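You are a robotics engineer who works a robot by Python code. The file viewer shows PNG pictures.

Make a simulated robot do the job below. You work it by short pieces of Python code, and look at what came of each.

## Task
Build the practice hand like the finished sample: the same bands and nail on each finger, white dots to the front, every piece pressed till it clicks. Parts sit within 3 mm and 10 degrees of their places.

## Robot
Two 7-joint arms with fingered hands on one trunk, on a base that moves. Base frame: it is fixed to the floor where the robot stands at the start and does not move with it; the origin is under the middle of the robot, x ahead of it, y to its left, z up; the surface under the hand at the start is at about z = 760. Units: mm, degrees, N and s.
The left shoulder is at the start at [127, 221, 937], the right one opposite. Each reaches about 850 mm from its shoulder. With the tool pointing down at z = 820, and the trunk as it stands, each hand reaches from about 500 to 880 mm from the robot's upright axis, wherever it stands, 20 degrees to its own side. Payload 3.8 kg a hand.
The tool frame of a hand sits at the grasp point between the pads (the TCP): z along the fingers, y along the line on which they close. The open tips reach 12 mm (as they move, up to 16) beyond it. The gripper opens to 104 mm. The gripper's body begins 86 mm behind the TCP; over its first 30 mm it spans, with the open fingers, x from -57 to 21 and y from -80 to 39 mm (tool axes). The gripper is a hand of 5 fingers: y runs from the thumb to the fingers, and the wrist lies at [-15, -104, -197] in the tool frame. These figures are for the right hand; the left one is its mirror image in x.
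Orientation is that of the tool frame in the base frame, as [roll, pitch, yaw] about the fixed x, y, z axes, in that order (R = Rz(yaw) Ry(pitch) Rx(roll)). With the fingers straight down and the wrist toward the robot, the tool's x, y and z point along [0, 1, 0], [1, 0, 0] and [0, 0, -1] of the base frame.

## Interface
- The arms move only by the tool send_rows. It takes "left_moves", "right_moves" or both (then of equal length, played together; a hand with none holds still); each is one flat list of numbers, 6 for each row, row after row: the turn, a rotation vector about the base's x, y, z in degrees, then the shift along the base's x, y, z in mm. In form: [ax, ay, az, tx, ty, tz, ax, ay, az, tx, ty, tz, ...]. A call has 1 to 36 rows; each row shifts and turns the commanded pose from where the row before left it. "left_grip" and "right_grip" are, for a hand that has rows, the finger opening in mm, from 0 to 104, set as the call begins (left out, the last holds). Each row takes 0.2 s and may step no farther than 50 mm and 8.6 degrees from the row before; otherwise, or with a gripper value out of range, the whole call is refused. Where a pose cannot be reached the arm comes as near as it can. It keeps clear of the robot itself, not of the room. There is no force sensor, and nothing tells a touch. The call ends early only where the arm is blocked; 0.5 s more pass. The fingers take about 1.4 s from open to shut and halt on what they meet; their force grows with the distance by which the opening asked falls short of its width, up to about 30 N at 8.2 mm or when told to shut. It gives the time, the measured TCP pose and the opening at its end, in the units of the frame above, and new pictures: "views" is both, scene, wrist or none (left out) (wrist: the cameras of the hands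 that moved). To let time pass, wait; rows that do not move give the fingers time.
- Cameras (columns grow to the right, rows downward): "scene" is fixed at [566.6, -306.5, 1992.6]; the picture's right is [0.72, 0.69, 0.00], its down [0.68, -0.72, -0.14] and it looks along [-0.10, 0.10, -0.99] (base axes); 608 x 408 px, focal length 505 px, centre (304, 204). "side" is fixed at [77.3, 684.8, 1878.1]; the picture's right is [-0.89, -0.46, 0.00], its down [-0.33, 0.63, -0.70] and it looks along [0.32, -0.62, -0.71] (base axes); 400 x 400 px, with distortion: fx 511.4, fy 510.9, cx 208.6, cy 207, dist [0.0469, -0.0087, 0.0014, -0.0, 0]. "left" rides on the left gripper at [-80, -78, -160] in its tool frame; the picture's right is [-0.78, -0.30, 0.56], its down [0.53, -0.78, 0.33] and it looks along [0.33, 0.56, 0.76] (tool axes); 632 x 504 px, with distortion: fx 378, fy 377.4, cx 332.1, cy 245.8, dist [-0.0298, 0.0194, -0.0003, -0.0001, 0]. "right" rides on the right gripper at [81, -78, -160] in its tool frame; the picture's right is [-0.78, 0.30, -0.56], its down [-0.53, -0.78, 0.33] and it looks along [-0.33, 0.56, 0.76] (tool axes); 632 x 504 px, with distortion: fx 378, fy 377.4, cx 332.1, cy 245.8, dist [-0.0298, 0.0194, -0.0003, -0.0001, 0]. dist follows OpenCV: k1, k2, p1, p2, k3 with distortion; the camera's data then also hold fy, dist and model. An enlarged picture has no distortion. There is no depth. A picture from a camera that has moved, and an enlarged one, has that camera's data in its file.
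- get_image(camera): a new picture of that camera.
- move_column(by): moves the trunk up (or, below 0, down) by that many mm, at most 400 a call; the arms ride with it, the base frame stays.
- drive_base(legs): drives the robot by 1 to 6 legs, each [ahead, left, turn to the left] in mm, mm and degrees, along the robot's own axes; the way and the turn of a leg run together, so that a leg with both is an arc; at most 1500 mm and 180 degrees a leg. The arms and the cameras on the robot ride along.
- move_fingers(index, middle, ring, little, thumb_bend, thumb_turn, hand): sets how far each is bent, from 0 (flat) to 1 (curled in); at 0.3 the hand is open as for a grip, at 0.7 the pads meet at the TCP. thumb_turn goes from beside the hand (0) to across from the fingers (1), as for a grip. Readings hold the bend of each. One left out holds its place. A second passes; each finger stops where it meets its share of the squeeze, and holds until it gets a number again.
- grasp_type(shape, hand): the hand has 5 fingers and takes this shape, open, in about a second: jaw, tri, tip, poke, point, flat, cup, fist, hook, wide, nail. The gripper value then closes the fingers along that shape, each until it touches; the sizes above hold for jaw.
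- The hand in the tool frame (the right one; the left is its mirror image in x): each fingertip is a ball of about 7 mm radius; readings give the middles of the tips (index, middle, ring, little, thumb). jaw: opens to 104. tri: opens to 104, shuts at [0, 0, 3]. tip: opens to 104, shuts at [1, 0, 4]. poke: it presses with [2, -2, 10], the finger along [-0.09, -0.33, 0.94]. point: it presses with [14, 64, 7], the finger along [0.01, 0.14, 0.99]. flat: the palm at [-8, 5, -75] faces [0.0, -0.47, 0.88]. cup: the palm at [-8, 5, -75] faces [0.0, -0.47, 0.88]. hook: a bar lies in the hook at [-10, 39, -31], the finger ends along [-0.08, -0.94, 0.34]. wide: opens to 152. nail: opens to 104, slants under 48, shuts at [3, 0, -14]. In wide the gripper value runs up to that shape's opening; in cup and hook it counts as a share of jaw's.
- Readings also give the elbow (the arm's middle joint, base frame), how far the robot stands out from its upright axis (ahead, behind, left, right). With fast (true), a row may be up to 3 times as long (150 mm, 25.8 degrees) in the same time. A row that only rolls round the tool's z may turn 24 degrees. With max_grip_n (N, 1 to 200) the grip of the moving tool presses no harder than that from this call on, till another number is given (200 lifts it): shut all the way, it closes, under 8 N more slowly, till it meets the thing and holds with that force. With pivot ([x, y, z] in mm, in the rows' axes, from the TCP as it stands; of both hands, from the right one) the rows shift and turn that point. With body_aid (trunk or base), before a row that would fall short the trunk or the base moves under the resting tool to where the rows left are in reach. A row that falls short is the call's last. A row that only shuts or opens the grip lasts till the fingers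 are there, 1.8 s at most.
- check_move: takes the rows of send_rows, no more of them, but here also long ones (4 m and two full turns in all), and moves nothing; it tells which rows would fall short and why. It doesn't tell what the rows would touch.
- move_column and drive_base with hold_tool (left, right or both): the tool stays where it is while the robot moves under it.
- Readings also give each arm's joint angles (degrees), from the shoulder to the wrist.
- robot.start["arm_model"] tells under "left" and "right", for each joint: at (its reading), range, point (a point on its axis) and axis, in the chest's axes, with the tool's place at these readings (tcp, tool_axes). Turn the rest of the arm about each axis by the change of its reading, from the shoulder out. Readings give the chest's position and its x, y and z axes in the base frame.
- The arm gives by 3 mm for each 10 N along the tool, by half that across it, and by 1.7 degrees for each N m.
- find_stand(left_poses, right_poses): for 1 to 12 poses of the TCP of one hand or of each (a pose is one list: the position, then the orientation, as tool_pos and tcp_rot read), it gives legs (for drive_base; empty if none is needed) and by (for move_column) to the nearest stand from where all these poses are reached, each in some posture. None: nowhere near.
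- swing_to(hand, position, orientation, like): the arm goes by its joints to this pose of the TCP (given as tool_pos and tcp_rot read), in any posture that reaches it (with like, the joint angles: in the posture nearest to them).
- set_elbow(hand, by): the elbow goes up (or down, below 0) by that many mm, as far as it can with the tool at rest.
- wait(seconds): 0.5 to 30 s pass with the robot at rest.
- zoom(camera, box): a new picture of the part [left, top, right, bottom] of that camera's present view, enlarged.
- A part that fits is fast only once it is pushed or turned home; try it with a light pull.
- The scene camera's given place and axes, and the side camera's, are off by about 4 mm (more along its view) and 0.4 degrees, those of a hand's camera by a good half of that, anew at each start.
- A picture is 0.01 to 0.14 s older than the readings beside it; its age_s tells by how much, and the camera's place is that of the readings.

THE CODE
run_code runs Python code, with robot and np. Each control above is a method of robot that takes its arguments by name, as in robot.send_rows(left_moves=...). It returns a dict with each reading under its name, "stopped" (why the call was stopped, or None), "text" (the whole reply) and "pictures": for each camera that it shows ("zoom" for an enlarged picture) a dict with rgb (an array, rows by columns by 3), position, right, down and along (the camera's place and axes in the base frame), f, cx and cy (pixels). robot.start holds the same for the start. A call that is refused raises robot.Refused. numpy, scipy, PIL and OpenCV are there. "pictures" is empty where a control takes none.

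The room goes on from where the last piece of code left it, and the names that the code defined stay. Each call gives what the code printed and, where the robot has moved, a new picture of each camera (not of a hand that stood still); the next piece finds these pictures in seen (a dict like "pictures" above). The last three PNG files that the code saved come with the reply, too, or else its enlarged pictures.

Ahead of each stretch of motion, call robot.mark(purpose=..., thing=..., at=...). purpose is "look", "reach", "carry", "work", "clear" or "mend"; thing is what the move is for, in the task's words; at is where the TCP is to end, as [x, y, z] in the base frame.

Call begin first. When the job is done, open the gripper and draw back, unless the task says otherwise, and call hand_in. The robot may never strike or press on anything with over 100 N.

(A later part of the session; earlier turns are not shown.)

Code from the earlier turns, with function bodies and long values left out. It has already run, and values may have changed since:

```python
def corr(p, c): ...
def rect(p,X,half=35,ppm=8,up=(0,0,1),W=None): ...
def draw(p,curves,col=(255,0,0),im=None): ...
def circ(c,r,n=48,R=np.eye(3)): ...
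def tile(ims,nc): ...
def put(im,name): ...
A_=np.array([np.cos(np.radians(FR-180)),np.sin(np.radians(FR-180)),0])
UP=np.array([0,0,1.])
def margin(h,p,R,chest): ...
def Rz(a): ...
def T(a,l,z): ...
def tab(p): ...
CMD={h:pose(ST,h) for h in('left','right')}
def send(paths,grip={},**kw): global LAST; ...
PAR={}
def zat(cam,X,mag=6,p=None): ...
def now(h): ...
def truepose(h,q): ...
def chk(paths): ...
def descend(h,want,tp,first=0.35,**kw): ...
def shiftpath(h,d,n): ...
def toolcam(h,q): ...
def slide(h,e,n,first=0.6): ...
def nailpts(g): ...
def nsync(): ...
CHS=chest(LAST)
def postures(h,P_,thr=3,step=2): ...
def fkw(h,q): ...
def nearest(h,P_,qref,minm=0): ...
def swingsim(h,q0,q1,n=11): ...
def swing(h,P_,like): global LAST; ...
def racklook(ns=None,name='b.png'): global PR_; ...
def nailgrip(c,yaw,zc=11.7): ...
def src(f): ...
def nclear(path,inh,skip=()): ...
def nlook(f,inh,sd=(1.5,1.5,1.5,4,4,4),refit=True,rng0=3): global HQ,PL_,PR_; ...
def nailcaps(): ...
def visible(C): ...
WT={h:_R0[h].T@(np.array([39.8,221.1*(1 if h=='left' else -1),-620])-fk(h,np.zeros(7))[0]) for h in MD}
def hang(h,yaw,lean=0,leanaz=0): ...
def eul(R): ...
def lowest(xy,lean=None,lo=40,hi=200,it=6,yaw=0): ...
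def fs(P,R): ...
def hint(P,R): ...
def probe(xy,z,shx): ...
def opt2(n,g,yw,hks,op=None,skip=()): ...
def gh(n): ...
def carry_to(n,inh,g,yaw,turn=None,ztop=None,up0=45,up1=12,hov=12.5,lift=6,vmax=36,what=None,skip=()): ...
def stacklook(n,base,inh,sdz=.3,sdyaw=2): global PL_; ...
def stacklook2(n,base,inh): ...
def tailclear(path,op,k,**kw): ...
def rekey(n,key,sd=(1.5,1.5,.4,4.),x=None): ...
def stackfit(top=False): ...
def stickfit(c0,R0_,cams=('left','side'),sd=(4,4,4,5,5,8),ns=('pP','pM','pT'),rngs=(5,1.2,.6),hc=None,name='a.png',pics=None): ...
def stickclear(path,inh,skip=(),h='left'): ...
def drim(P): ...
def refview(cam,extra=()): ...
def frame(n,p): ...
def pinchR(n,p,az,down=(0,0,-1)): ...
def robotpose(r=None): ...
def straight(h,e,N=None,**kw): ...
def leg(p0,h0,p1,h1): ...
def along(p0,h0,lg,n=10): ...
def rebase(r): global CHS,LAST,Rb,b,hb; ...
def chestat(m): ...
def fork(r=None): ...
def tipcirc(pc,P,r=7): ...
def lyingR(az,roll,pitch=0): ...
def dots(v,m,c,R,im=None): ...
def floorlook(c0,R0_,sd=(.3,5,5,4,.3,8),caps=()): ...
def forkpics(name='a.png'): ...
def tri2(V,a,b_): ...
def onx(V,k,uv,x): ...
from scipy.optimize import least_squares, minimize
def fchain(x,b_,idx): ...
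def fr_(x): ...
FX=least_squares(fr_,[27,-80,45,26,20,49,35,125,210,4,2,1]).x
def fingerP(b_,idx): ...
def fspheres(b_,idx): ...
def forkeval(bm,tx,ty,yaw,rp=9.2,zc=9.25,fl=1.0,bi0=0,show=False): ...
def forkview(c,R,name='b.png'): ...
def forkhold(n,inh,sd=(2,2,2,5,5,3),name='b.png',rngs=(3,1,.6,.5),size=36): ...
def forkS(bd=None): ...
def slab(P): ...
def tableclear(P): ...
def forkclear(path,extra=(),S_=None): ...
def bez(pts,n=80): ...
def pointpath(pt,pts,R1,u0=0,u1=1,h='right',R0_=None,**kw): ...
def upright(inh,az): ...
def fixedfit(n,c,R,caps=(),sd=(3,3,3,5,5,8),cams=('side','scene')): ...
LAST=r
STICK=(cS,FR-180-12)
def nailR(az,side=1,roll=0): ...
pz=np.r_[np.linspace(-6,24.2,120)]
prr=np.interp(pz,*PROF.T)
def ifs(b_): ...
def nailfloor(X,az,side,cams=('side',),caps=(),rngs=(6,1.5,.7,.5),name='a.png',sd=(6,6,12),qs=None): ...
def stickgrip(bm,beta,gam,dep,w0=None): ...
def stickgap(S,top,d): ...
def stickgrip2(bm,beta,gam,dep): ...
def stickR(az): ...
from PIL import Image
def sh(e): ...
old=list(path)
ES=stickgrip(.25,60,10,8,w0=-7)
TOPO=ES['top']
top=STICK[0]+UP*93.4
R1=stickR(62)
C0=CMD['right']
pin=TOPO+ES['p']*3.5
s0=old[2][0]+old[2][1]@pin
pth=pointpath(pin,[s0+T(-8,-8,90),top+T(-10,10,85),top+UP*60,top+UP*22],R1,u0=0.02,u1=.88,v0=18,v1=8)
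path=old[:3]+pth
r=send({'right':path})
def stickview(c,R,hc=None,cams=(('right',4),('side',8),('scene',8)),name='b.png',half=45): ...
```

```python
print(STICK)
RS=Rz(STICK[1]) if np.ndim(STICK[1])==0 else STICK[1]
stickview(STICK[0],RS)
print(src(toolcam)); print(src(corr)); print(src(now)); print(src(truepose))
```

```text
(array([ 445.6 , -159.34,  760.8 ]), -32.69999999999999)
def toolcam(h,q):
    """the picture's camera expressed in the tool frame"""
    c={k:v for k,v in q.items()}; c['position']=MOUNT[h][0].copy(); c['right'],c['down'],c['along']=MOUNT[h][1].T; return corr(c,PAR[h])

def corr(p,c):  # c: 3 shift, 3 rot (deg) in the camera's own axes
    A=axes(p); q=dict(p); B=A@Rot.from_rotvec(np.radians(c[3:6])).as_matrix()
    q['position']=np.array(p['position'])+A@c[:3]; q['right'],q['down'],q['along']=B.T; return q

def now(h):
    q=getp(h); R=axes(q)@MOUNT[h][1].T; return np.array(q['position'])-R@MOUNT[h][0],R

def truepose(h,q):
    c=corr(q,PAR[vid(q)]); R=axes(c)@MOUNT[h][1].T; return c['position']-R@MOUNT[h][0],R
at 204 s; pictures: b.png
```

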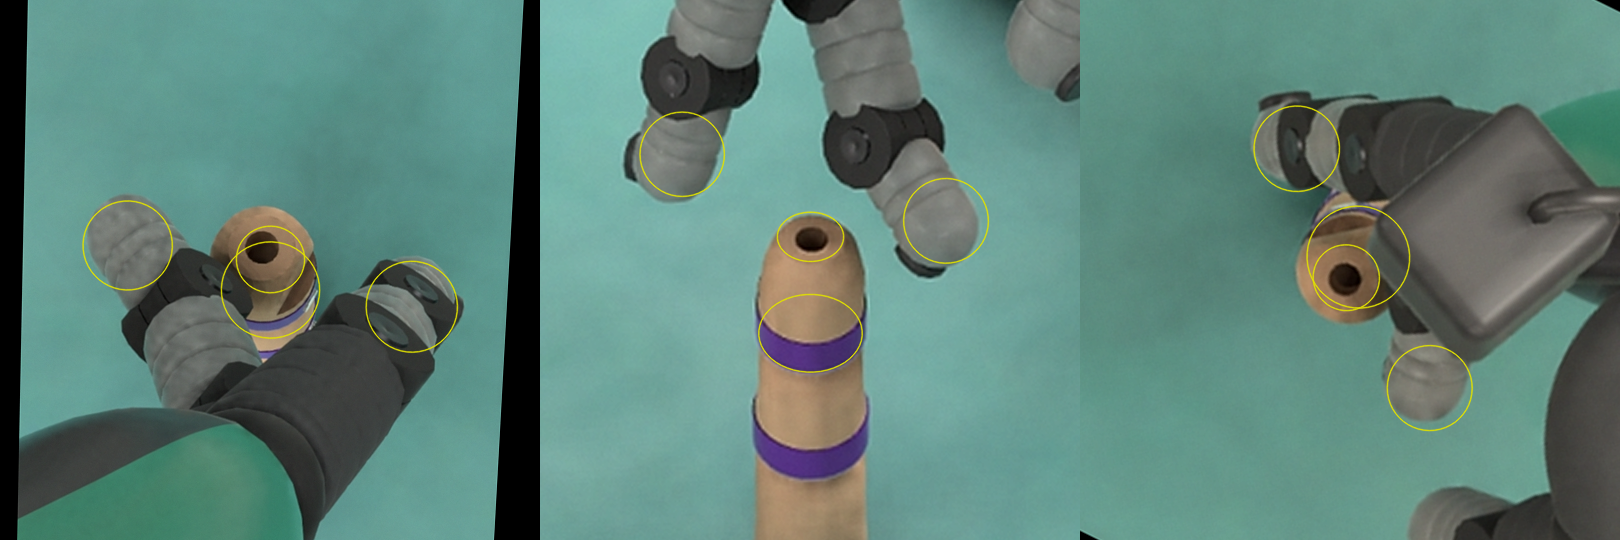

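```python
p,Rt=now('right'); X=STICK[0]+UP*85
q=zat('right',X,mag=4); pc=corr(q,PAR['right']); v=rect(pc,X,45,6,up=UP)
def unproj(v,px):
    d=v['along']+np.array(v['right'])*(px[0]-v['cx'])/v['f']+np.array(v['down'])*(px[1]-v['cy'])/v['f']; return np.array(v['position']),d/np.linalg.norm(d)
g=v['rgb'].astype(float).sum(2); m=(g[220:275,235:290]<130); yy,xx=np.nonzero(m); print(xx.mean()+235,yy.mean()+220,m.sum())
o,d=unproj(v,(261,247)); Xt=o+d*((top[2]+0.5-o[2])/d[2]); print('top by hand cam',tab(Xt),'vs',tab(top))
print('in tool',Rt.T@(Xt-p),'pin',pin, 'diff world',tab(Xt-(p+Rt@pin)),'along p, w',(Rt.T@(Xt-p)-TOPO)@ES['p'],(Rt.T@(Xt-p)-TOPO)@np.cross(ES['d'],ES['p']))
print('now-cmd',tab(p-CMD['right'][0]))
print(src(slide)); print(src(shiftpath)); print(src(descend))
```

```text
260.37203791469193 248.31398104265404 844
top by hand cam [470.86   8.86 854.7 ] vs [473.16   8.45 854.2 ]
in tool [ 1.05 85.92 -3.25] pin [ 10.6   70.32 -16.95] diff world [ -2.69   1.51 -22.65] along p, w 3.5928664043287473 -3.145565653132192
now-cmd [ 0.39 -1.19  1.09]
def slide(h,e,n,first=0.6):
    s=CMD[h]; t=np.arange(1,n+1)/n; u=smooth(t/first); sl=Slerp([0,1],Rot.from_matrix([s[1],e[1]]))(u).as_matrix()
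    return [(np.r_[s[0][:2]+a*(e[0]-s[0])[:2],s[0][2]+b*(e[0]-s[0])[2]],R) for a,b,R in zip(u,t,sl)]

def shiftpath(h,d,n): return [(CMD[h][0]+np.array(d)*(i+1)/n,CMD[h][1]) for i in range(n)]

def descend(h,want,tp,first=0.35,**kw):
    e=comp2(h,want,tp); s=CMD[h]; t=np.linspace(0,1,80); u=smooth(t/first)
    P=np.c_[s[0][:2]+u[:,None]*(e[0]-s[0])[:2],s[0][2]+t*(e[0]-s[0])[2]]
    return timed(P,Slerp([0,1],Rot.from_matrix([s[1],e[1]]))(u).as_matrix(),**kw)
at 204 s; pictures: 1713_zoom.png
```

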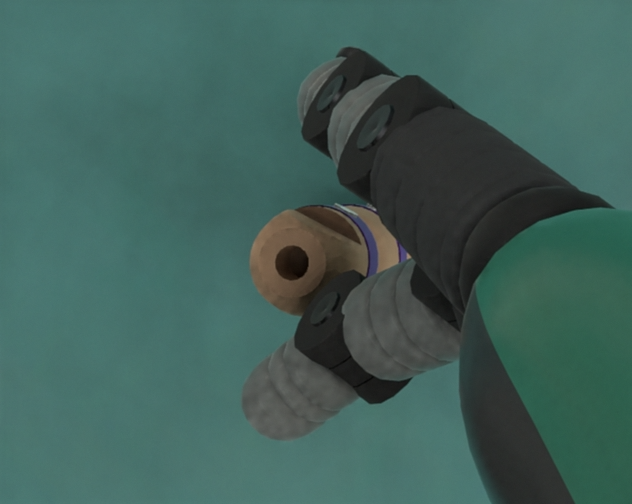

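```python
Xs=Xt+T(0.5,-0.3,-0.3)   # stick top in the readings' frame
dlt=Xs-(p+Rt@(TOPO+ES['p']*1.3))
print(tab(dlt))
e=(CMD['right'][0]+dlt,CMD['right'][1])
pth=slide('right',e,3,first=.9)
r=send({'right':pth})
stickview(STICK[0],RS)
```

```text
[ -1.16   3.15 -22.95]
right t 205.6 tab [419.69 -17.8  893.  ] head 33.6 err [1.9  1.4  1.59] rot [ 0.01 -0.04 -0.02] open 67.2 q [ 52.  49. -38.  57.  93. -83.  38.] chest z 1208.0
at 206 s; pictures: scene, right, side, b.png
```

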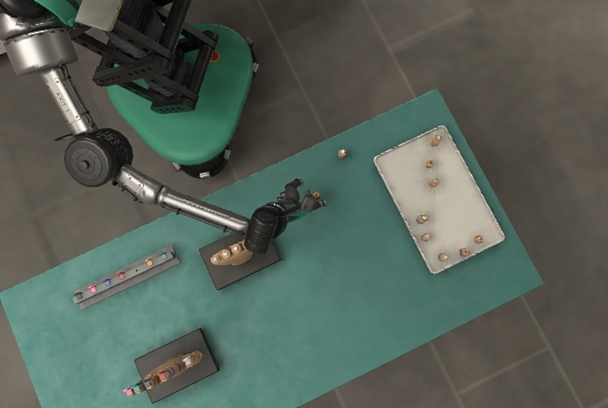

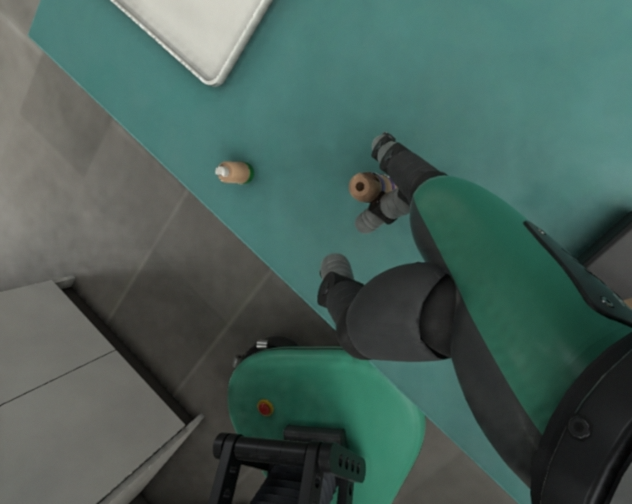

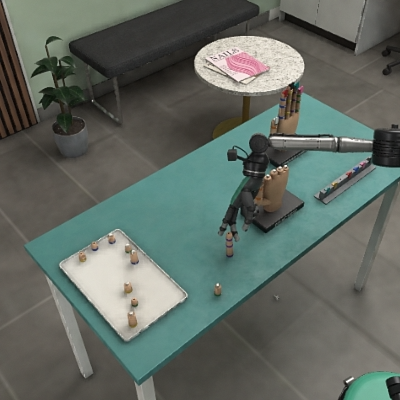

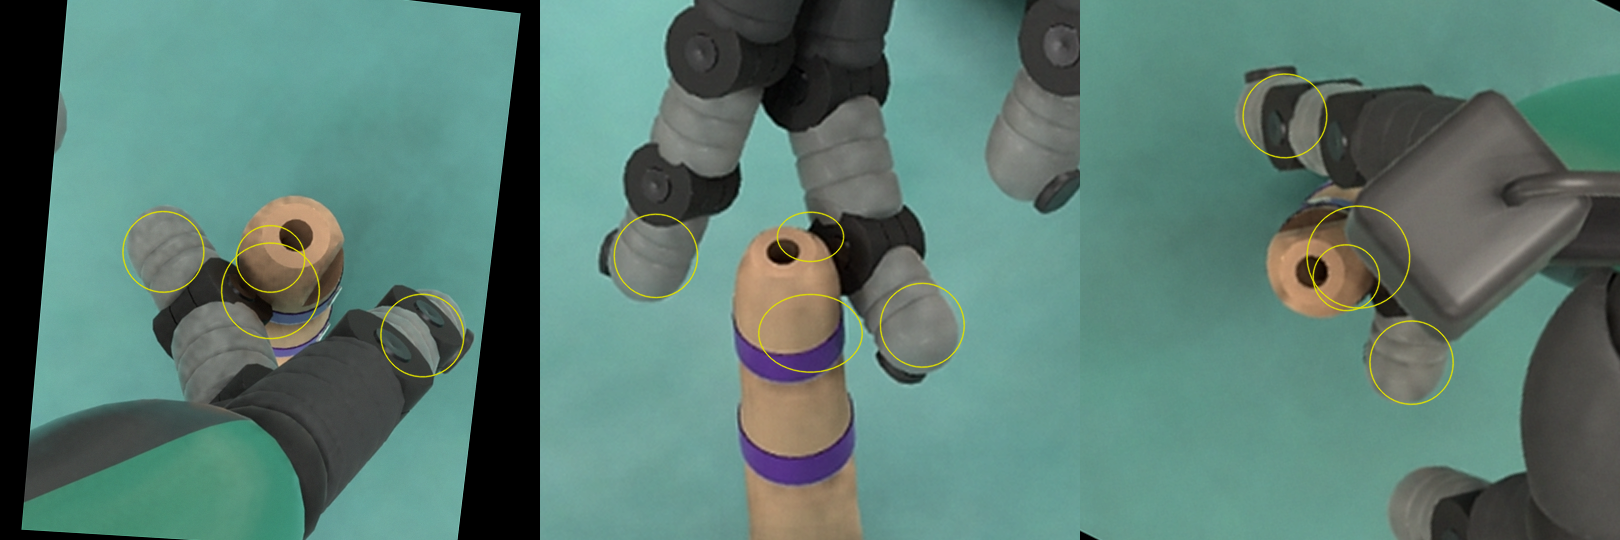

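```python
p,Rt=now('right')
def hubs(bd):
    out=[]
    for idx,b_ in((1,bd[0]),(0,bd[1])):
        P=fingerP(b_,idx)
        for j in(1,2): out.append(P[j])
    return out
Xc=p+Rt@fingerP(.25,0)[2]
ims=[];VV={}
for cam,mag in(('right',4),('side',9),('scene',9)):
    q=zat(cam,Xc+T(8,8,0),mag=mag); pc=corr(q,PAR[cam]); v=rect(pc,Xc+T(8,8,5),38,9,up=(0,0,1) if cam!='scene' else A_); VV[cam]=v
    cs=[]
    for H in hubs(LAST['right_bend']):
        for s in(-1,1): cs.append(circ(p+Rt@(H+[s*7.5,0,0]),8,R=Rt@np.array([[0,0,1],[1,0,0],[0,1,0.]])))
    ims.append(np.clip(draw(v,cs,(150,150,0)).astype(float)*1.7,0,255).astype(np.uint8))
put(tile(ims,3),'a.png'); print(LAST['right_bend'],LAST['right_fingertips'][:2],fingerP(.25,0).round(1),fingerP(0,1).round(1),fork())
```

```text
[0.0, 0.25, 0.95, 0.96, 0.85, 1.0] [[11.0, 98.3, -26.8], [-9.7, 67.8, 2.1]] [[ -9.   25.8 -76.8]
 [-10.   59.3 -42.4]
 [-10.5  67.4 -16.8]
 [-10.9  67.8   3.7]] [[ 11.   25.8 -76.8]
 [ 11.5  60.  -51.4]
 [ 11.8  80.  -36.5]
 [ 12.   96.4 -24.3]] (array([ 11. ,  98.3, -26.8]), array([-9.7, 67.8,  2.1]))
at 206 s; pictures: none, as the robot has not moved
```

View a.png

```text
The path a.png is not an absolute path, it should start with `/`. Maybe you meant /a.png?
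```

```python
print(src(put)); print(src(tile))
Image.fromarray(tile(ims,3)).save('h1.png')
```

```text
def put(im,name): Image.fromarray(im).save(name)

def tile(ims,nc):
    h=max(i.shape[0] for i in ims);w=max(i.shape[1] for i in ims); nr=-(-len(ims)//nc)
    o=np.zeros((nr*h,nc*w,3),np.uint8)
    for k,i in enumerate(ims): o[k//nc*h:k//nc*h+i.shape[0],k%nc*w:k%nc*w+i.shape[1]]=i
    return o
at 206 s; pictures: none, as the robot has not moved
```

```python
import os
print(os.getcwd(),[ (f,os.path.getsize(f)) for f in ('a.png','h1.png')],[i.shape for i in ims])
for i,n in zip(ims,('a.png','b.png','c.png')): put(i,n)
```

```text
/workdir/runs/start0 [('a.png', 1348591), ('h1.png', 1348591)] [(684, 684, 3), (684, 684, 3), (684, 684, 3)]
at 206 s; pictures: a.png, b.png, c.png
```

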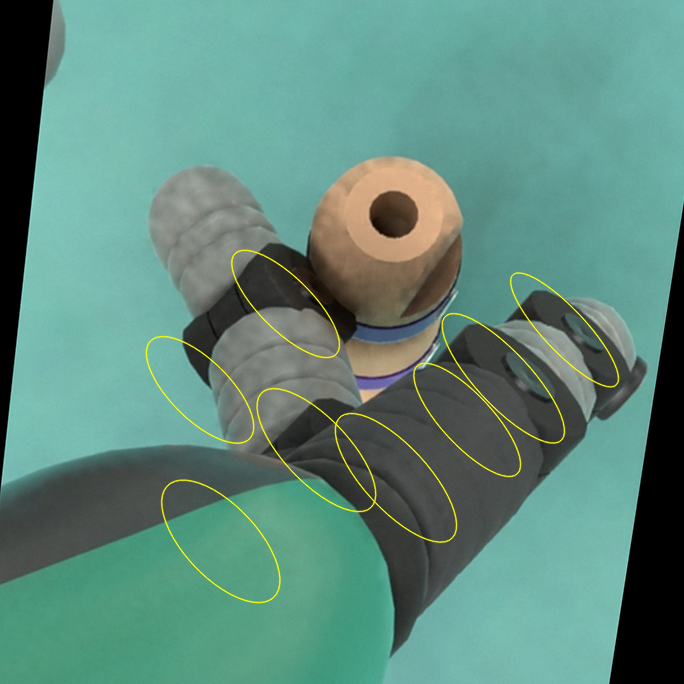

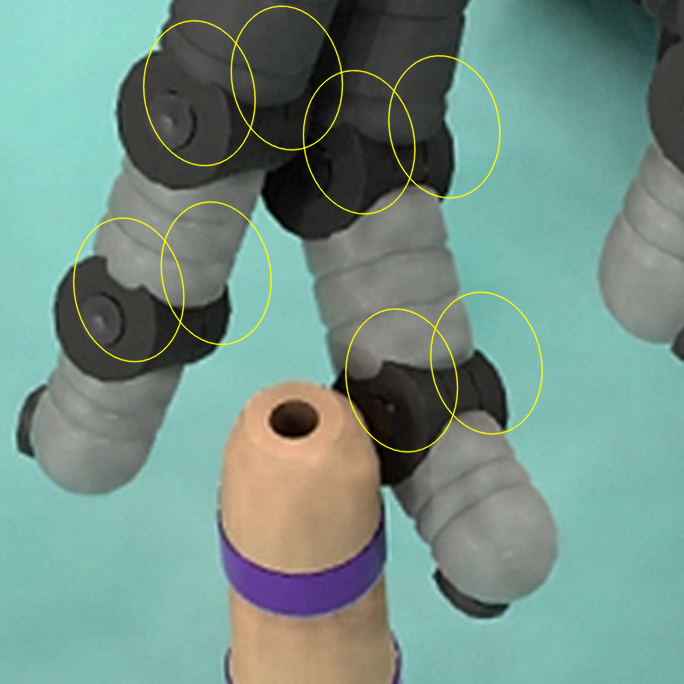

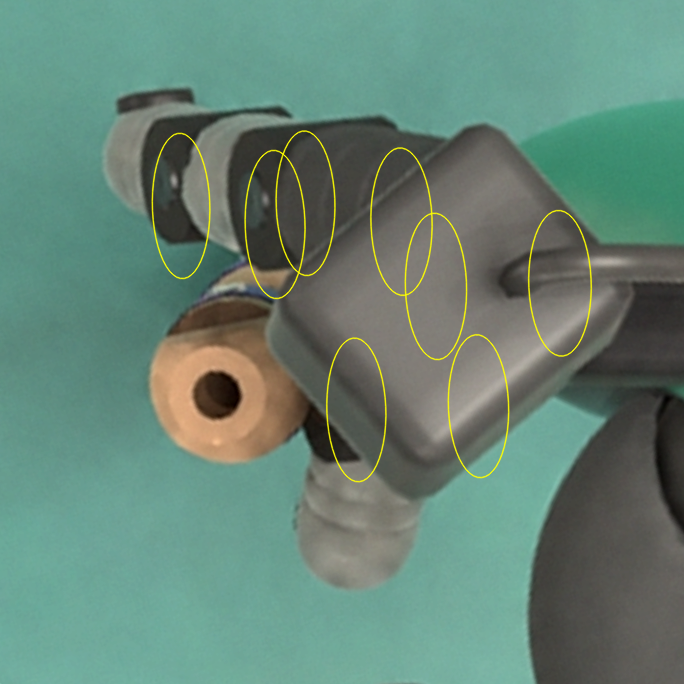

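```python
def tri3(obs):
    A=np.zeros((3,3));B=np.zeros(3);rs=[]
    for cam,px in obs.items():
        o,d=unproj(VV[cam],px); M=np.eye(3)-np.outer(d,d); A+=M;B+=M@o; rs.append((M,o))
    X=np.linalg.solve(A,B); return X,[round(float(np.linalg.norm(M@(X-o))),1) for M,o in rs]
OB={'iPIP':{'right':(530,373),'side':(173,122),'scene':(260,199)},'iDIP':{'right':(585,332),'side':(104,322),'scene':(174,181)},
'mDIP':{'right':(308,292),'side':(378,416)},'mtip':{'right':(204,221),'side':(495,540),'scene':(358,528)},'itip':{'side':(92,433),'scene':(162,152),'right':(584,350)},
'top':{'right':(393,214),'side':(294,418),'scene':(216,394)}}
for k,o in OB.items():
    X,e=tri3(o); print(k,(Rt.T@(X-p)).round(1),e,tab(X).round(1))
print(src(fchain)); print(FX); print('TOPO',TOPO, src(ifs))
```

```text
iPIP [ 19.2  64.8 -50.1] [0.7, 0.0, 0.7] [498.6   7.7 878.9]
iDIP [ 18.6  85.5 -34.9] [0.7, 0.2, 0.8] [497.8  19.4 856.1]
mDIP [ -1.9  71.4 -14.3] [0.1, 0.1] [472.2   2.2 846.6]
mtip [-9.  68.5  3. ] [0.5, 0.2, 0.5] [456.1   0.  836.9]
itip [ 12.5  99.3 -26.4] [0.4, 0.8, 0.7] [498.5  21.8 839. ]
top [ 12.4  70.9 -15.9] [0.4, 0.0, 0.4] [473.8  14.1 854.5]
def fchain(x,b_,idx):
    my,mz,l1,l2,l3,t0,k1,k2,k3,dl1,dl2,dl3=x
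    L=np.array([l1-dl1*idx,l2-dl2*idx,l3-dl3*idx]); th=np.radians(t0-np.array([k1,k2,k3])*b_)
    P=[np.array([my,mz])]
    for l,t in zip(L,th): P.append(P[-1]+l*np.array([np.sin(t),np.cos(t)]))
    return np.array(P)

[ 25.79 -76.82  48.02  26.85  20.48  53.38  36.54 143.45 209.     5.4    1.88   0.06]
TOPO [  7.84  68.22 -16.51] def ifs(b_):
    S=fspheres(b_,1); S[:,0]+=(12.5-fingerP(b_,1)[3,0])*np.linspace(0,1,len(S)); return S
at 206 s; pictures: none, as the robot has not moved
```

```python
import types
G_=globals()
for k in list(G_.keys())[-260:]:
    v=G_[k]
    if isinstance(v,(types.FunctionType,types.ModuleType,type)): continue
    s=repr(v).replace('\n',' ')
    if isinstance(v,(list,tuple,dict,np.ndarray)) and len(s)<700 and len(s)>100 and 'array' not in s[:12]: print(k,s[:700])
print([k for k,v in G_.items() if isinstance(v,dict) and 'right_fingertips' in v])
for k,v in list(G_.items()):
    if isinstance(v,dict) and 'right_fingertips' in v: print(k,v['right_bend'],v['right_fingertips'][:2],v['left_bend'],v['left_fingertips'][:2])
```

```text
NG0 {'xb': np.float64(-4.050197667817193), 'yb': np.float64(4.678119662135035), 'zb': np.float64(4.380383256841052), 'x0': 6.5, 'x1': np.float64(9.604762007658595), 'yp': np.float64(6.590554386553406), 'z0': np.float64(-10.420111539733409), 'z1': np.float64(16.11339987519731), 'rc': np.float64(6.2631003858858065), 'rpg': 2.4, 'lpg': 6.0, 'rb': np.float64(5.029270909823628)}
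hits [('code26', "Sx=handS(24,'tip','right'); Pw=Sx[:,:3]@R.T+p"), ('code76', 'Sx=handS(26); Pw=Sx[:,:3]@R.T+p; cl=min(np.hypot(*(Pw[:,:2]-KN[i][:2]).T).min() for i in range(5))')]
_R0 {'left': array([[ 0. ,  0.8, -0.6],        [ 1. , -0. ,  0. ],        [-0. , -0.6, -0.8]]), 'right': array([[-0. ,  0.8, -0.6],        [ 1. ,  0. , -0. ],        [-0. , -0.6, -0.8]])}
LW [([130, -330], ((90.0, -300.0), 87.5)), ([130, -400], ((190.0, -300.0), 187.5)), ([130, -520], (None, 197.5)), ([300, -330], ((105.0, -300.0), 102.5)), ([-50, -330], (None, 197.5)), ([400, -221], ((125.0, -300.0), 122.5)), ([250, -280], ((92.5, -300.0), 90.0))]
EF {'open': np.float64(6.104651937706674), 'bi': 0.045, 'am': np.float64(30.35609833580697), 'ai': np.float64(0.4439293028972867), 'dy': np.float64(-0.6104447012504082), 'link': np.float64(2.4285714285714284), 'P': array([ 0.61, 83.2 , -9.81]), 'R': array([[ 0.66,  0.52, -0.54],        [ 0.71, -0.66,  0.24],        [-0.23, -0.54, -0.81]]), 'h': np.float64(256.8414557840556), 'off': array([-6.32, 67.75]), 'n': array([0.23, 0.54, 0.81])}
ES {'bi': np.float64(0.0743368932698798), 'zm': np.float64(12.018487394957983), 'zi': np.float64(14.30252100840336), 'lm': np.float64(2.2857142857142856), 'li': np.float64(2.7142857142857144), 'cone': (np.float64(20.443674102006558), np.float64(13.710151350657421)), 'side': np.float64(25.498431388258275), 'x1': -7, 'L': np.float64(331.1185176659051), 'open': np.float64(8.997662283936705), 'top': array([  7.84,  68.22, -16.51]), 'd': array([-0.48,  0.73,  0.49]), 'p': array([ 0.79,  0.6 , -0.12])}
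OB {'iPIP': {'right': (530, 373), 'side': (173, 122), 'scene': (260, 199)}, 'iDIP': {'right': (585, 332), 'side': (104, 322), 'scene': (174, 181)}, 'mDIP': {'right': (308, 292), 'side': (378, 416)}, 'mtip': {'right': (204, 221), 'side': (495, 540), 'scene': (358, 528)}, 'itip': {'side': (92, 433), 'scene': (162, 152), 'right': (584, 350)}, 'top': {'right': (393, 214), 'side': (294, 418), 'scene': (216, 394)}}
['r', 'ST', 'LAST', 'r2_']
r [0.0, 0.25, 0.95, 0.96, 0.85, 1.0] [[11.0, 98.3, -26.8], [-9.7, 67.8, 2.1]] [0.59, 0.59, 0.95, 0.96, 0.59, 1.0] [[-9.4, 20.7, 4.6], [8.9, 21.2, 3.8]]
ST [0.3, 0.93, 0.95, 0.96, 0.3, 0.97] [[-0.2, 57.7, 1.6], [-9.0, -3.6, -47.3]] [0.31, 0.3, 0.95, 0.96, 0.3, 0.97] [[-7.7, 58.3, 3.0], [9.2, 58.6, 4.0]]
LAST [0.0, 0.25, 0.95, 0.96, 0.85, 1.0] [[11.0, 98.3, -26.8], [-9.7, 67.8, 2.1]] [0.59, 0.59, 0.95, 0.96, 0.59, 1.0] [[-9.4, 20.7, 4.6], [8.9, 21.2, 3.8]]
r2_ [0.6, 0.93, 0.95, 0.96, 0.61, 1.0] [[-0.2, 18.7, 3.8], [-9.0, -3.6, -47.3]] [0.59, 0.59, 0.95, 0.96, 0.6, 1.0] [[-8.5, 20.9, 3.9], [8.8, 20.7, 3.6]]
at 206 s; pictures: none, as the robot has not moved
```

```python
import linecache
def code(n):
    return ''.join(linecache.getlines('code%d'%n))
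hit=[n for n in range(1,200) if 'def fchain' in code(n)]; print(hit)
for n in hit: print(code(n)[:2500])
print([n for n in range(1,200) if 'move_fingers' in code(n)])
```

```text
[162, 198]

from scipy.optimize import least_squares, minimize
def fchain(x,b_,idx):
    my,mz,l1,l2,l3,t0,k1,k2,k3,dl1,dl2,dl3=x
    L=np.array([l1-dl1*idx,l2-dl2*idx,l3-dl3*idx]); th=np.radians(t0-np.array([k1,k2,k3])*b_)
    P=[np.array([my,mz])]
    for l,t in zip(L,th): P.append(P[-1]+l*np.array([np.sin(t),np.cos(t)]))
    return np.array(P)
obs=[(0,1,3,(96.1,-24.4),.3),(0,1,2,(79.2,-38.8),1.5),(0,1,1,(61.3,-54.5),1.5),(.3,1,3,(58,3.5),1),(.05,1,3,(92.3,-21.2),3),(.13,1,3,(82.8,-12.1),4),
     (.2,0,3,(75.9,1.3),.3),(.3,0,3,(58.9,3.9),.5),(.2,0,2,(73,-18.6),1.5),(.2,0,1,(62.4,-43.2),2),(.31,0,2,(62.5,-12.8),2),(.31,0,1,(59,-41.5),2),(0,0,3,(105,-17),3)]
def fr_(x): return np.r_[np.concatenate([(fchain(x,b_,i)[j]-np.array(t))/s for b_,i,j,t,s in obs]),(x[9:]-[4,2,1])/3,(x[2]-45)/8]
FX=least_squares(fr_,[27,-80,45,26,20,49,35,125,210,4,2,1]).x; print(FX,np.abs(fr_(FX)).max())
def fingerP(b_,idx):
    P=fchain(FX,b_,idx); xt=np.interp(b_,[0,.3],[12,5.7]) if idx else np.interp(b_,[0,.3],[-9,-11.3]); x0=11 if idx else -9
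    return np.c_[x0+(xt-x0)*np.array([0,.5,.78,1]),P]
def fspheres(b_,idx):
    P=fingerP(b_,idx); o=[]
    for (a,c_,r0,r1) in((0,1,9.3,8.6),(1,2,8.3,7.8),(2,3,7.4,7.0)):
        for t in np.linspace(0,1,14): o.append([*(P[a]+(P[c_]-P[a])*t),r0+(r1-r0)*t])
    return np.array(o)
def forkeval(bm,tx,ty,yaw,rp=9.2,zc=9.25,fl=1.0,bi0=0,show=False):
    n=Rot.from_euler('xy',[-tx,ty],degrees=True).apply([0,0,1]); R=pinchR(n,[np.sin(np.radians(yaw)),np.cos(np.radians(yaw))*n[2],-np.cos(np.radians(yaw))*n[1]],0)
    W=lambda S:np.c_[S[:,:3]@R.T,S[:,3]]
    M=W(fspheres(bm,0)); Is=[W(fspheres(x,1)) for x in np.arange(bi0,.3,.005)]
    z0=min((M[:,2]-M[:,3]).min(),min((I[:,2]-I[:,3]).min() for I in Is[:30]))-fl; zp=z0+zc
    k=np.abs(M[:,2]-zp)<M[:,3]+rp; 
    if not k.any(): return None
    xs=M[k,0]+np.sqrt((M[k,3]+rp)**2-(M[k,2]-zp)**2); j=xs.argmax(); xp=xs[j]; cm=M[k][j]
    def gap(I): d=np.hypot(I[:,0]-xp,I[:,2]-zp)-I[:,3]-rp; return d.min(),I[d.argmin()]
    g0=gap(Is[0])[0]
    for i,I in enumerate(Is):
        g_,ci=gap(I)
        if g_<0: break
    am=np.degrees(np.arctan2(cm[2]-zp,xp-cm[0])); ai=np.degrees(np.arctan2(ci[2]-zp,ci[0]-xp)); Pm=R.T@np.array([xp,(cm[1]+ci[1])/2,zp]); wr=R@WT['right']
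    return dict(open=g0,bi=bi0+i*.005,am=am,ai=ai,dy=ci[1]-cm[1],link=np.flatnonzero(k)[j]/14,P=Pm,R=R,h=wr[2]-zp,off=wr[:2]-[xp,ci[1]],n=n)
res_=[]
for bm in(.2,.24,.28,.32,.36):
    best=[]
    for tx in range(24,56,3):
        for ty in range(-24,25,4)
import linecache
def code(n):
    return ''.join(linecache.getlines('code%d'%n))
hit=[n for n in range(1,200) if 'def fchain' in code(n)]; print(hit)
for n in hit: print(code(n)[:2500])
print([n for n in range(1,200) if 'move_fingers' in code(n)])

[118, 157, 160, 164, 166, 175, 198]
at 206 s; pictures: none, as the robot has not moved
```

```python
FX0=FX.copy()
def fchain(x,b_,idx):
    my,mz,l1,l2,l3,t0,k1,k2,k3,dl1,dl2,dl3=x[:12]; dk=x[12:15] if len(x)>12 else np.zeros(3)
    L=np.array([l1-dl1*idx,l2-dl2*idx,l3-dl3*idx]); th=np.radians(t0-(np.array([k1,k2,k3])+dk*idx)*b_)
    P=[np.array([my,mz])]
    for l,t in zip(L,th): P.append(P[-1]+l*np.array([np.sin(t),np.cos(t)]))
    return np.array(P)
obs=[(0,1,3,(98.3,-26.8),.5),(0,1,2,(84.7,-35.5),.5),(0,1,1,(64,-50.7),.5),(.3,1,3,(58.3,3),.7),(.05,1,3,(92.3,-21.2),4),(.13,1,3,(82.8,-12.1),5),
     (.2,0,3,(75.9,1.3),1),(.25,0,3,(67.8,2.1),.5),(.3,0,3,(58.9,3.9),.7),(.25,0,2,(70.6,-14.9),.5),(.25,0,1,(63.5,-41.5),2),(0,0,3,(105,-19),3)]
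def fr_(x): return np.r_[np.concatenate([(fchain(x,b_,i)[j]-np.array(t))/s for b_,i,j,t,s in obs]),(x[9:12]-[4,2,1])/2,(x[2]-46)/6,x[12:]/[15,25,35]]
FX=least_squares(fr_,np.r_[FX0,0,0,0]).x; print(FX.round(1),np.abs(fr_(FX)).max())
for b_ in(0,.05,.1,.15,.3): print(b_,fchain(FX,b_,1).round(1).tolist())
print(fchain(FX,.25,0).round(1).tolist())
def fingerP(b_,idx):
    P=fchain(FX,b_,idx); xt=np.interp(b_,[0,.3],[11.7,6]) if idx else np.interp(b_,[0,.3],[-9,-10]); x0=11 if idx else -9.5
    return np.c_[x0+(xt-x0)*np.array([0,.52,.82,1]),P]
ims=[]
for cam in('right','side'):
    v=VV[cam]; cs=[]
    for idx,b_ in((1,0),(0,.25)):
        P=fingerP(b_,idx)+[.6,.8,.6]; cs.append(tipcirc(v,p+Rt@P[3],7))
        for j,rr in((1,8),(2,7.2)):
            for s in(-1,1): cs.append(circ(p+Rt@(P[j]+[s*(rr-.3),0,0]),rr,R=Rt@np.array([[0,0,1],[1,0,0],[0,1,0.]])))
    ims.append(np.clip(draw(v,cs,(150,150,0)).astype(float)*1.7,0,255).astype(np.uint8))
put(tile(ims,2),'a.png')
```

```text
[ 25.2 -77.1  51.2  27.6  17.7  55.4  40.1 146.5 258.    4.3   1.9   1.3  25.   -9.9 -61.9] 1.7693330324571799
0 [[25.2, -77.1], [63.8, -50.4], [84.9, -35.8], [98.5, -26.5]]
0.05 [[25.2, -77.1], [62.2, -48.2], [81.5, -31.3], [93.2, -19.7]]
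0.1 [[25.2, -77.1], [60.5, -46.2], [77.6, -27.0], [87.2, -13.7]]
0.15 [[25.2, -77.1], [58.7, -44.2], [73.4, -23.2], [80.6, -8.4]]
0.3 [[25.2, -77.1], [52.7, -39.0], [59.1, -14.2], [58.1, 2.3]]
[[25.2, -77.1], [61.6, -41.1], [70.5, -14.9], [67.7, 2.6]]
at 206 s; pictures: a.png
```

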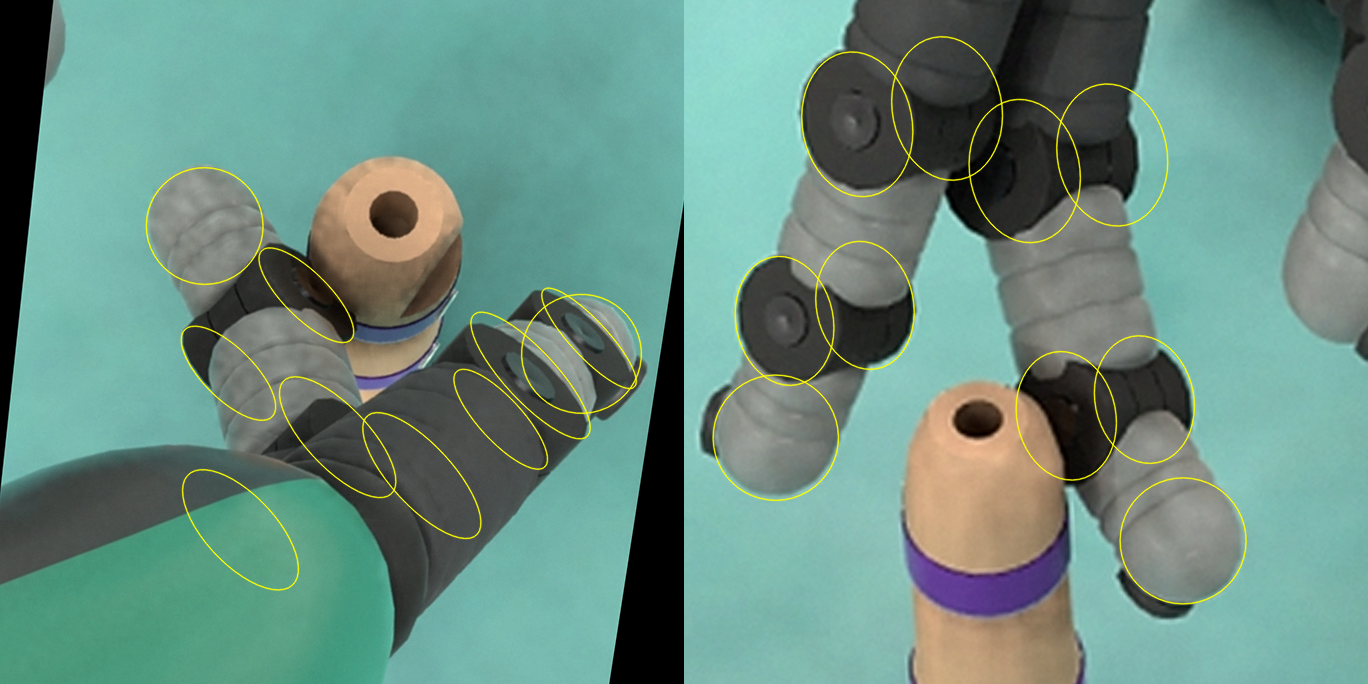

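```python
def fpts(b_,idx):
    P=fingerP(b_,idx); o=[]
    for k,(a,c_,r0,r1) in enumerate(((1,2,7.8,7.5),(2,3,7.0,7.0))):
        for t in np.linspace(0,1,16): o.append([*(P[a]+(P[c_]-P[a])*t),r0+(r1-r0)*t,k+t])
    th=np.radians(np.arange(0,360,7.5))
    for j,rr in((1,8),(2,7.2)):
        for s in(-1,0,1): o+=[[P[j][0]+s*(rr-.6),P[j][1]+(rr-.3)*np.cos(t),P[j][2]+(rr-.3)*np.sin(t),.3,10+j] for t in th]
    u=P[3]-P[2]; u/=np.linalg.norm(u); dn=np.array([0,u[2],-u[1]])
    o+=[[*(P[3]+dn*7+u*a+np.array([s,0,0])),.8,20] for a in(-3,0,3,5) for s in(-3.5,0,3.5)]
    return np.array(o)
BI2=np.arange(0,.22,.01); IP=[fpts(x,1) for x in BI2]
zz=np.arange(-30,24.21,.25); rr_=np.interp(zz,pz,prr); sl_=np.gradient(np.convolve(np.r_[[rr_[0]]*4,rr_,rr_[-1]+(rr_[-1]-rr_[-2])*np.arange(1,5)],np.ones(9)/9,'valid'),zz)
def sgap(S,top,d):
    v=S[:,:3]-top; z=24.2-v@d; rv=v-np.outer(v@d,d); r=np.linalg.norm(rv,axis=1); zc=np.minimum(z,24.2)
    for _ in range(2):
        s=np.interp(zc,zz,sl_); zc=np.clip(zc+((z-zc)+(r-np.interp(zc,zz,rr_))*s)/(1+s*s),-30,24.2)
    rc=np.interp(zc,zz,rr_); g=np.hypot(z-zc,r-rc)*np.where((r<rc)&(z<24.2),-1,1)-S[:,3]; j=g.argmin(); s=np.interp(zc[j],zz,sl_)
    n=rv[j]/r[j]+s*d; n/=np.linalg.norm(n); return g[j],top+d*(24.2-zc[j])+rv[j]/r[j]*rc[j],n,zc[j],S[j,4]
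def sgrip(bm,d,top0,pdir,M=None):
    M=fpts(bm,0) if M is None else M; top=top0.copy()
    for _ in range(8):
        gm=sgap(M,top,d); top=top-pdir*gm[0]
        if abs(gm[0])<.03: break
    prev=None
    for b_,I in zip(BI2,IP):
        gi=sgap(I,top,d)
        if gi[0]<0: break
        prev=gi
    if prev is None or gi[0]>0: return None
    bi=b_-.01*(-gi[0])/(prev[0]-gi[0]); gi=sgap(fpts(bi,1),top,d); ln=gi[1]-gm[1]; ln/=np.linalg.norm(ln)
    return dict(bi=bi,zm=gm[3],zi=gi[3],lm=gm[4],li=gi[4],cone=(np.degrees(np.arccos(-gm[2]@ln)),np.degrees(np.arccos(gi[2]@ln))),side=abs(np.cross(gm[2],gi[2])@d)*57,L=np.linalg.norm(top+d*93.4-WT['right']),open=sgap(IP[0],top,d)[0],top=top,d=d,p=ln-d*(ln@d),nm=gm[2],ni=gi[2],bm=bm)
d=ES['d']; pd=ES['p']; w=np.cross(d,pd); print('w',w)
for dep in(-3,0,3):
    for x1 in range(-14,5,2):
        print(dep,x1,sh(sgrip(.25,d,TOPO+pd*5+w*x1-d*dep,pd)))
```

```text
w [-0.38  0.32 -0.87]
-3 -14 bi 0.138 zm 4.9 zi 13.2 lm 20.00 li 2.00 cone 39/36 side 49 L 338.3 open 23.1
-3 -12 bi 0.126 zm 6.0 zi 12.8 lm 20.00 li 2.00 cone 37/34 side 49 L 337.8 open 21.1
-3 -10 bi 0.115 zm 7.0 zi 12.5 lm 20.00 li 2.00 cone 35/33 side 50 L 337.2 open 19.2
-3 -8 bi 0.105 zm 7.0 zi 12.2 lm 20.00 li 2.00 cone 28/25 side 41 L 336.6 open 17.4
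-3 -6 bi 0.097 zm 14.0 zi 12.0 lm 12.00 li 2.00 cone 39/40 side 55 L 336.0 open 15.9
-3 -4 bi 0.082 zm 13.5 zi 11.7 lm 12.00 li 2.00 cone 36/37 side 53 L 335.7 open 13.4
-3 -2 bi 0.068 zm 13.4 zi 11.5 lm 12.00 li 2.00 cone 31/33 side 49 L 335.4 open 11.1
-3 0 bi 0.057 zm 13.5 zi 11.3 lm 12.00 li 2.00 cone 29/31 side 47 L 335.0 open 9.1
-3 2 bi 0.046 zm 13.7 zi 12.0 lm 12.00 li 1.93 cone 24/27 side 42 L 334.6 open 7.2
-3 4 bi 0.037 zm 14.0 zi 13.7 lm 12.00 li 1.80 cone 22/22 side 37 L 334.1 open 5.5
0 -14 bi 0.136 zm 1.9 zi 10.5 lm 20.00 li 2.00 cone 40/37 side 49 L 335.7 open 22.9
0 -12 bi 0.125 zm 3.0 zi 10.1 lm 20.00 li 2.00 cone 38/35 side 49 L 335.1 open 20.9
0 -10 bi 0.114 zm 4.0 zi 9.8 lm 20.00 li 2.00 cone 36/34 side 50 L 334.5 open 19.0
0 -8 bi 0.104 zm 4.0 zi 9.6 lm 20.00 li 2.00 cone 29/27 side 41 L 333.9 open 17.2
0 -6 bi 0.093 zm 11.0 zi 9.4 lm 12.00 li 2.00 cone 38/39 side 55 L 333.4 open 15.2
0 -4 bi 0.078 zm 10.5 zi 9.1 lm 12.00 li 2.00 cone 36/36 side 54 L 333.2 open 12.8
0 -2 bi 0.065 zm 10.4 zi 8.9 lm 12.00 li 2.00 cone 31/31 side 50 L 332.9 open 10.5
0 0 bi 0.054 zm 10.5 zi 8.8 lm 12.00 li 2.00 cone 29/29 side 48 L 332.5 open 8.4
0 2 bi 0.043 zm 10.7 zi 10.1 lm 12.00 li 1.87 cone 26/26 side 44 L 332.0 open 6.5
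0 4 bi 0.033 zm 11.0 zi 11.8 lm 12.00 li 1.73 cone 23/22 side 40 L 331.5 open 4.8
3 -14 bi 0.135 zm -1.2 zi 8.1 lm 20.00 li 2.00 cone 42/42 side 49 L 333.0 open 22.8
3 -12 bi 0.124 zm -0.1 zi 7.8 lm 20.00 li 2.00 cone 40/40 side 49 L 332.4 open 20.8
3 -10 bi 0.114 zm 1.0 zi 7.4 lm 20.00 li 2.00 cone 37/38 side 50 L 331.9 open 18.8
3 -8 bi 0.104 zm 1.0 zi 7.1 lm 20.00 li 2.00 cone 30/31 side 41 L 331.3 open 17.0
3 -6 bi 0.092 zm 8.1 zi 6.8 lm 12.00 li 2.00 cone 38/38 side 55 L 330.8 open 14.9
3 -4 bi 0.078 zm 7.5 zi 6.5 lm 12.00 li 2.00 cone 36/36 side 54 L 330.6 open 12.4
3 -2 bi 0.065 zm 7.4 zi 7.2 lm 12.00 li 1.93 cone 32/32 side 51 L 330.2 open 10.2
3 0 bi 0.053 zm 7.5 zi 8.7 lm 12.00 li 1.80 cone 32/32 side 51 L 329.8 open 8.1
3 2 bi 0.041 zm 7.7 zi 9.3 lm 12.00 li 1.73 cone 28/28 side 47 L 329.4 open 6.1
3 4 bi 0.030 zm 8.4 zi 10.0 lm 12.00 li 1.67 cone 27/26 side 45 L 328.9 open 4.3
at 206 s; pictures: none, as the robot has not moved
```

```python
import time
t0=time.time(); res=[]
for bm in(.2,.25,.3,.35):
    M=fpts(bm,0); Dm=fingerP(bm,0)[2]
    for ax in range(-60,11,10):      # sideways lean
        for el in range(10,81,10):   # angle from z toward y
            d=np.array([np.sin(np.radians(ax)),np.cos(np.radians(ax))*np.sin(np.radians(el)),np.cos(np.radians(ax))*np.cos(np.radians(el))])
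            for dep in(2,8,14):
                base=Dm-d*dep; pd=fingerP(.05,1)[3]-Dm; pd-=d*(pd@d); pd/=np.linalg.norm(pd); w=np.cross(d,pd)
                for x1 in range(-12,13,3):
                    e=sgrip(bm,d,base+pd*19+w*x1,pd,M)
                    if e and e['L']>322 and 3<e['zm']<19 and 3<e['zi']<19 and e['open']>3: e.update(ax=ax,el=el,dep=dep,x1=x1); res.append(e)
print(time.time()-t0,len(res))
res.sort(key=lambda e:max(e['cone']))
for e in res[:40]: print(e['bm'],e['ax'],e['el'],e['dep'],e['x1'],sh(e))
```

```text
16.382383584976196 673
0.35 -10 50 8 0 bi 0.051 zm 15.0 zi 14.8 lm 12.00 li 12.00 cone 12/12 side 14 L 333.3 open 5.9
0.35 -30 50 8 -3 bi 0.084 zm 15.4 zi 14.6 lm 12.00 li 1.60 cone 11/14 side 15 L 329.6 open 9.5
0.35 -30 60 8 3 bi 0.056 zm 16.5 zi 17.4 lm 12.00 li 12.00 cone 15/9 side 2 L 324.0 open 6.1
0.25 -40 70 8 0 bi 0.024 zm 15.7 zi 16.1 lm 12.00 li 1.67 cone 16/14 side 19 L 322.3 open 3.1
0.35 -20 40 14 3 bi 0.037 zm 17.1 zi 16.9 lm 0.60 li 12.00 cone 16/17 side 22 L 327.7 open 4.0
0.3 -30 50 8 -3 bi 0.058 zm 15.4 zi 15.7 lm 12.00 li 1.67 cone 17/16 side 25 L 332.2 open 6.9
0.35 -40 50 8 -6 bi 0.100 zm 15.9 zi 15.9 lm 12.00 li 1.80 cone 18/18 side 26 L 325.7 open 13.2
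0.2 -20 80 2 -12 bi 0.063 zm 13.6 zi 12.8 lm 20.00 li 2.00 cone 16/18 side 28 L 336.9 open 9.1
0.3 -30 60 14 -3 bi 0.047 zm 8.8 zi 9.2 lm 12.00 li 1.53 cone 18/18 side 33 L 324.3 open 5.6
0.3 -20 50 8 -3 bi 0.052 zm 14.0 zi 12.2 lm 12.00 li 1.67 cone 13/18 side 25 L 335.3 open 5.8
0.35 -40 50 8 -3 bi 0.092 zm 16.8 zi 18.1 lm 12.00 li 1.60 cone 18/12 side 16 L 324.6 open 10.6
0.2 -30 80 8 -12 bi 0.058 zm 9.0 zi 11.1 lm 20.00 li 2.00 cone 18/16 side 30 L 329.8 open 9.0
0.35 -20 50 14 0 bi 0.045 zm 10.2 zi 12.2 lm 12.00 li 12.00 cone 19/15 side 28 L 326.3 open 5.2
0.3 -40 60 8 -3 bi 0.062 zm 15.8 zi 16.8 lm 12.00 li 1.67 cone 19/15 side 23 L 324.8 open 7.8
0.35 -30 40 8 -6 bi 0.097 zm 15.0 zi 15.8 lm 12.00 li 1.73 cone 19/17 side 27 L 331.9 open 12.2
0.35 -30 50 14 3 bi 0.042 zm 11.4 zi 15.5 lm 12.00 li 12.00 cone 19/4 side 4 L 322.1 open 4.7
0.35 -20 60 14 0 bi 0.047 zm 9.2 zi 8.7 lm 12.00 li 12.00 cone 19/19 side 35 L 322.8 open 5.4
0.35 -20 50 8 0 bi 0.059 zm 15.4 zi 17.3 lm 12.00 li 12.00 cone 20/12 side 19 L 331.9 open 6.8
0.35 -30 50 14 -6 bi 0.086 zm 8.9 zi 9.3 lm 12.00 li 1.60 cone 20/20 side 37 L 325.3 open 10.7
0.3 -30 60 8 -3 bi 0.054 zm 14.7 zi 12.0 lm 12.00 li 1.73 cone 14/21 side 26 L 329.5 open 6.9
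0.35 -20 60 8 0 bi 0.056 zm 15.2 zi 13.9 lm 12.00 li 12.00 cone 18/21 side 31 L 328.3 open 6.3
0.35 -40 60 8 -6 bi 0.097 zm 15.5 zi 13.0 lm 12.00 li 1.87 cone 14/21 side 25 L 323.2 open 13.0
0.35 -30 60 8 -3 bi 0.080 zm 14.7 zi 9.9 lm 12.00 li 1.73 cone 10/21 side 15 L 326.6 open 9.4
0.25 -40 70 8 -3 bi 0.035 zm 15.4 zi 15.0 lm 12.00 li 1.80 cone 20/21 side 33 L 323.8 open 5.0
0.25 0 30 2 -3 bi 0.041 zm 18.7 zi 18.1 lm 12.00 li 1.73 cone 19/21 side 26 L 344.5 open 4.6
0.35 -20 40 8 -6 bi 0.092 zm 14.2 zi 12.4 lm 12.00 li 1.73 cone 17/21 side 32 L 335.0 open 11.2
0.25 -30 60 8 -3 bi 0.031 zm 14.3 zi 13.1 lm 12.00 li 1.80 cone 19/21 side 33 L 332.0 open 4.5
0.35 10 30 8 -3 bi 0.053 zm 15.0 zi 18.1 lm 12.00 li 12.00 cone 22/7 side 13 L 333.7 open 6.1
0.25 -30 70 14 -3 bi 0.025 zm 7.9 zi 6.1 lm 12.00 li 1.73 cone 22/21 side 38 L 323.2 open 3.6
0.2 -30 80 2 -12 bi 0.068 zm 14.9 zi 17.0 lm 20.00 li 2.00 cone 22/15 side 26 L 334.4 open 9.8
0.3 -30 50 8 -6 bi 0.070 zm 14.4 zi 14.1 lm 12.00 li 1.80 cone 22/22 side 36 L 333.1 open 9.7
0.3 -40 60 8 -6 bi 0.073 zm 15.5 zi 14.9 lm 12.00 li 1.87 cone 21/22 side 35 L 326.0 open 10.7
0.2 -20 70 2 -12 bi 0.064 zm 11.7 zi 13.6 lm 20.00 li 2.00 cone 22/19 side 34 L 341.5 open 10.0
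0.35 -10 60 8 0 bi 0.046 zm 14.7 zi 11.1 lm 12.00 li 12.00 cone 15/23 side 28 L 329.4 open 5.2
0.3 -30 60 14 -6 bi 0.062 zm 8.0 zi 7.1 lm 12.00 li 1.73 cone 23/22 side 40 L 325.4 open 8.7
0.35 -30 60 8 0 bi 0.065 zm 15.8 zi 16.7 lm 12.00 li 12.00 cone 23/20 side 32 L 325.4 open 7.2
0.35 0 40 8 -3 bi 0.058 zm 14.9 zi 16.8 lm 12.00 li 12.00 cone 23/17 side 30 L 335.4 open 6.7
0.35 -30 50 8 -6 bi 0.093 zm 14.9 zi 12.1 lm 12.00 li 1.80 cone 17/23 side 31 L 330.5 open 12.2
0.35 -40 50 8 -9 bi 0.112 zm 15.3 zi 14.6 lm 12.00 li 1.93 cone 22/23 side 36 L 326.6 open 16.2
0.35 -30 60 14 -6 bi 0.086 zm 8.3 zi 3.9 lm 12.00 li 1.80 cone 23/22 side 33 L 322.6 open 11.1
at 206 s; pictures: none, as the robot has not moved
```

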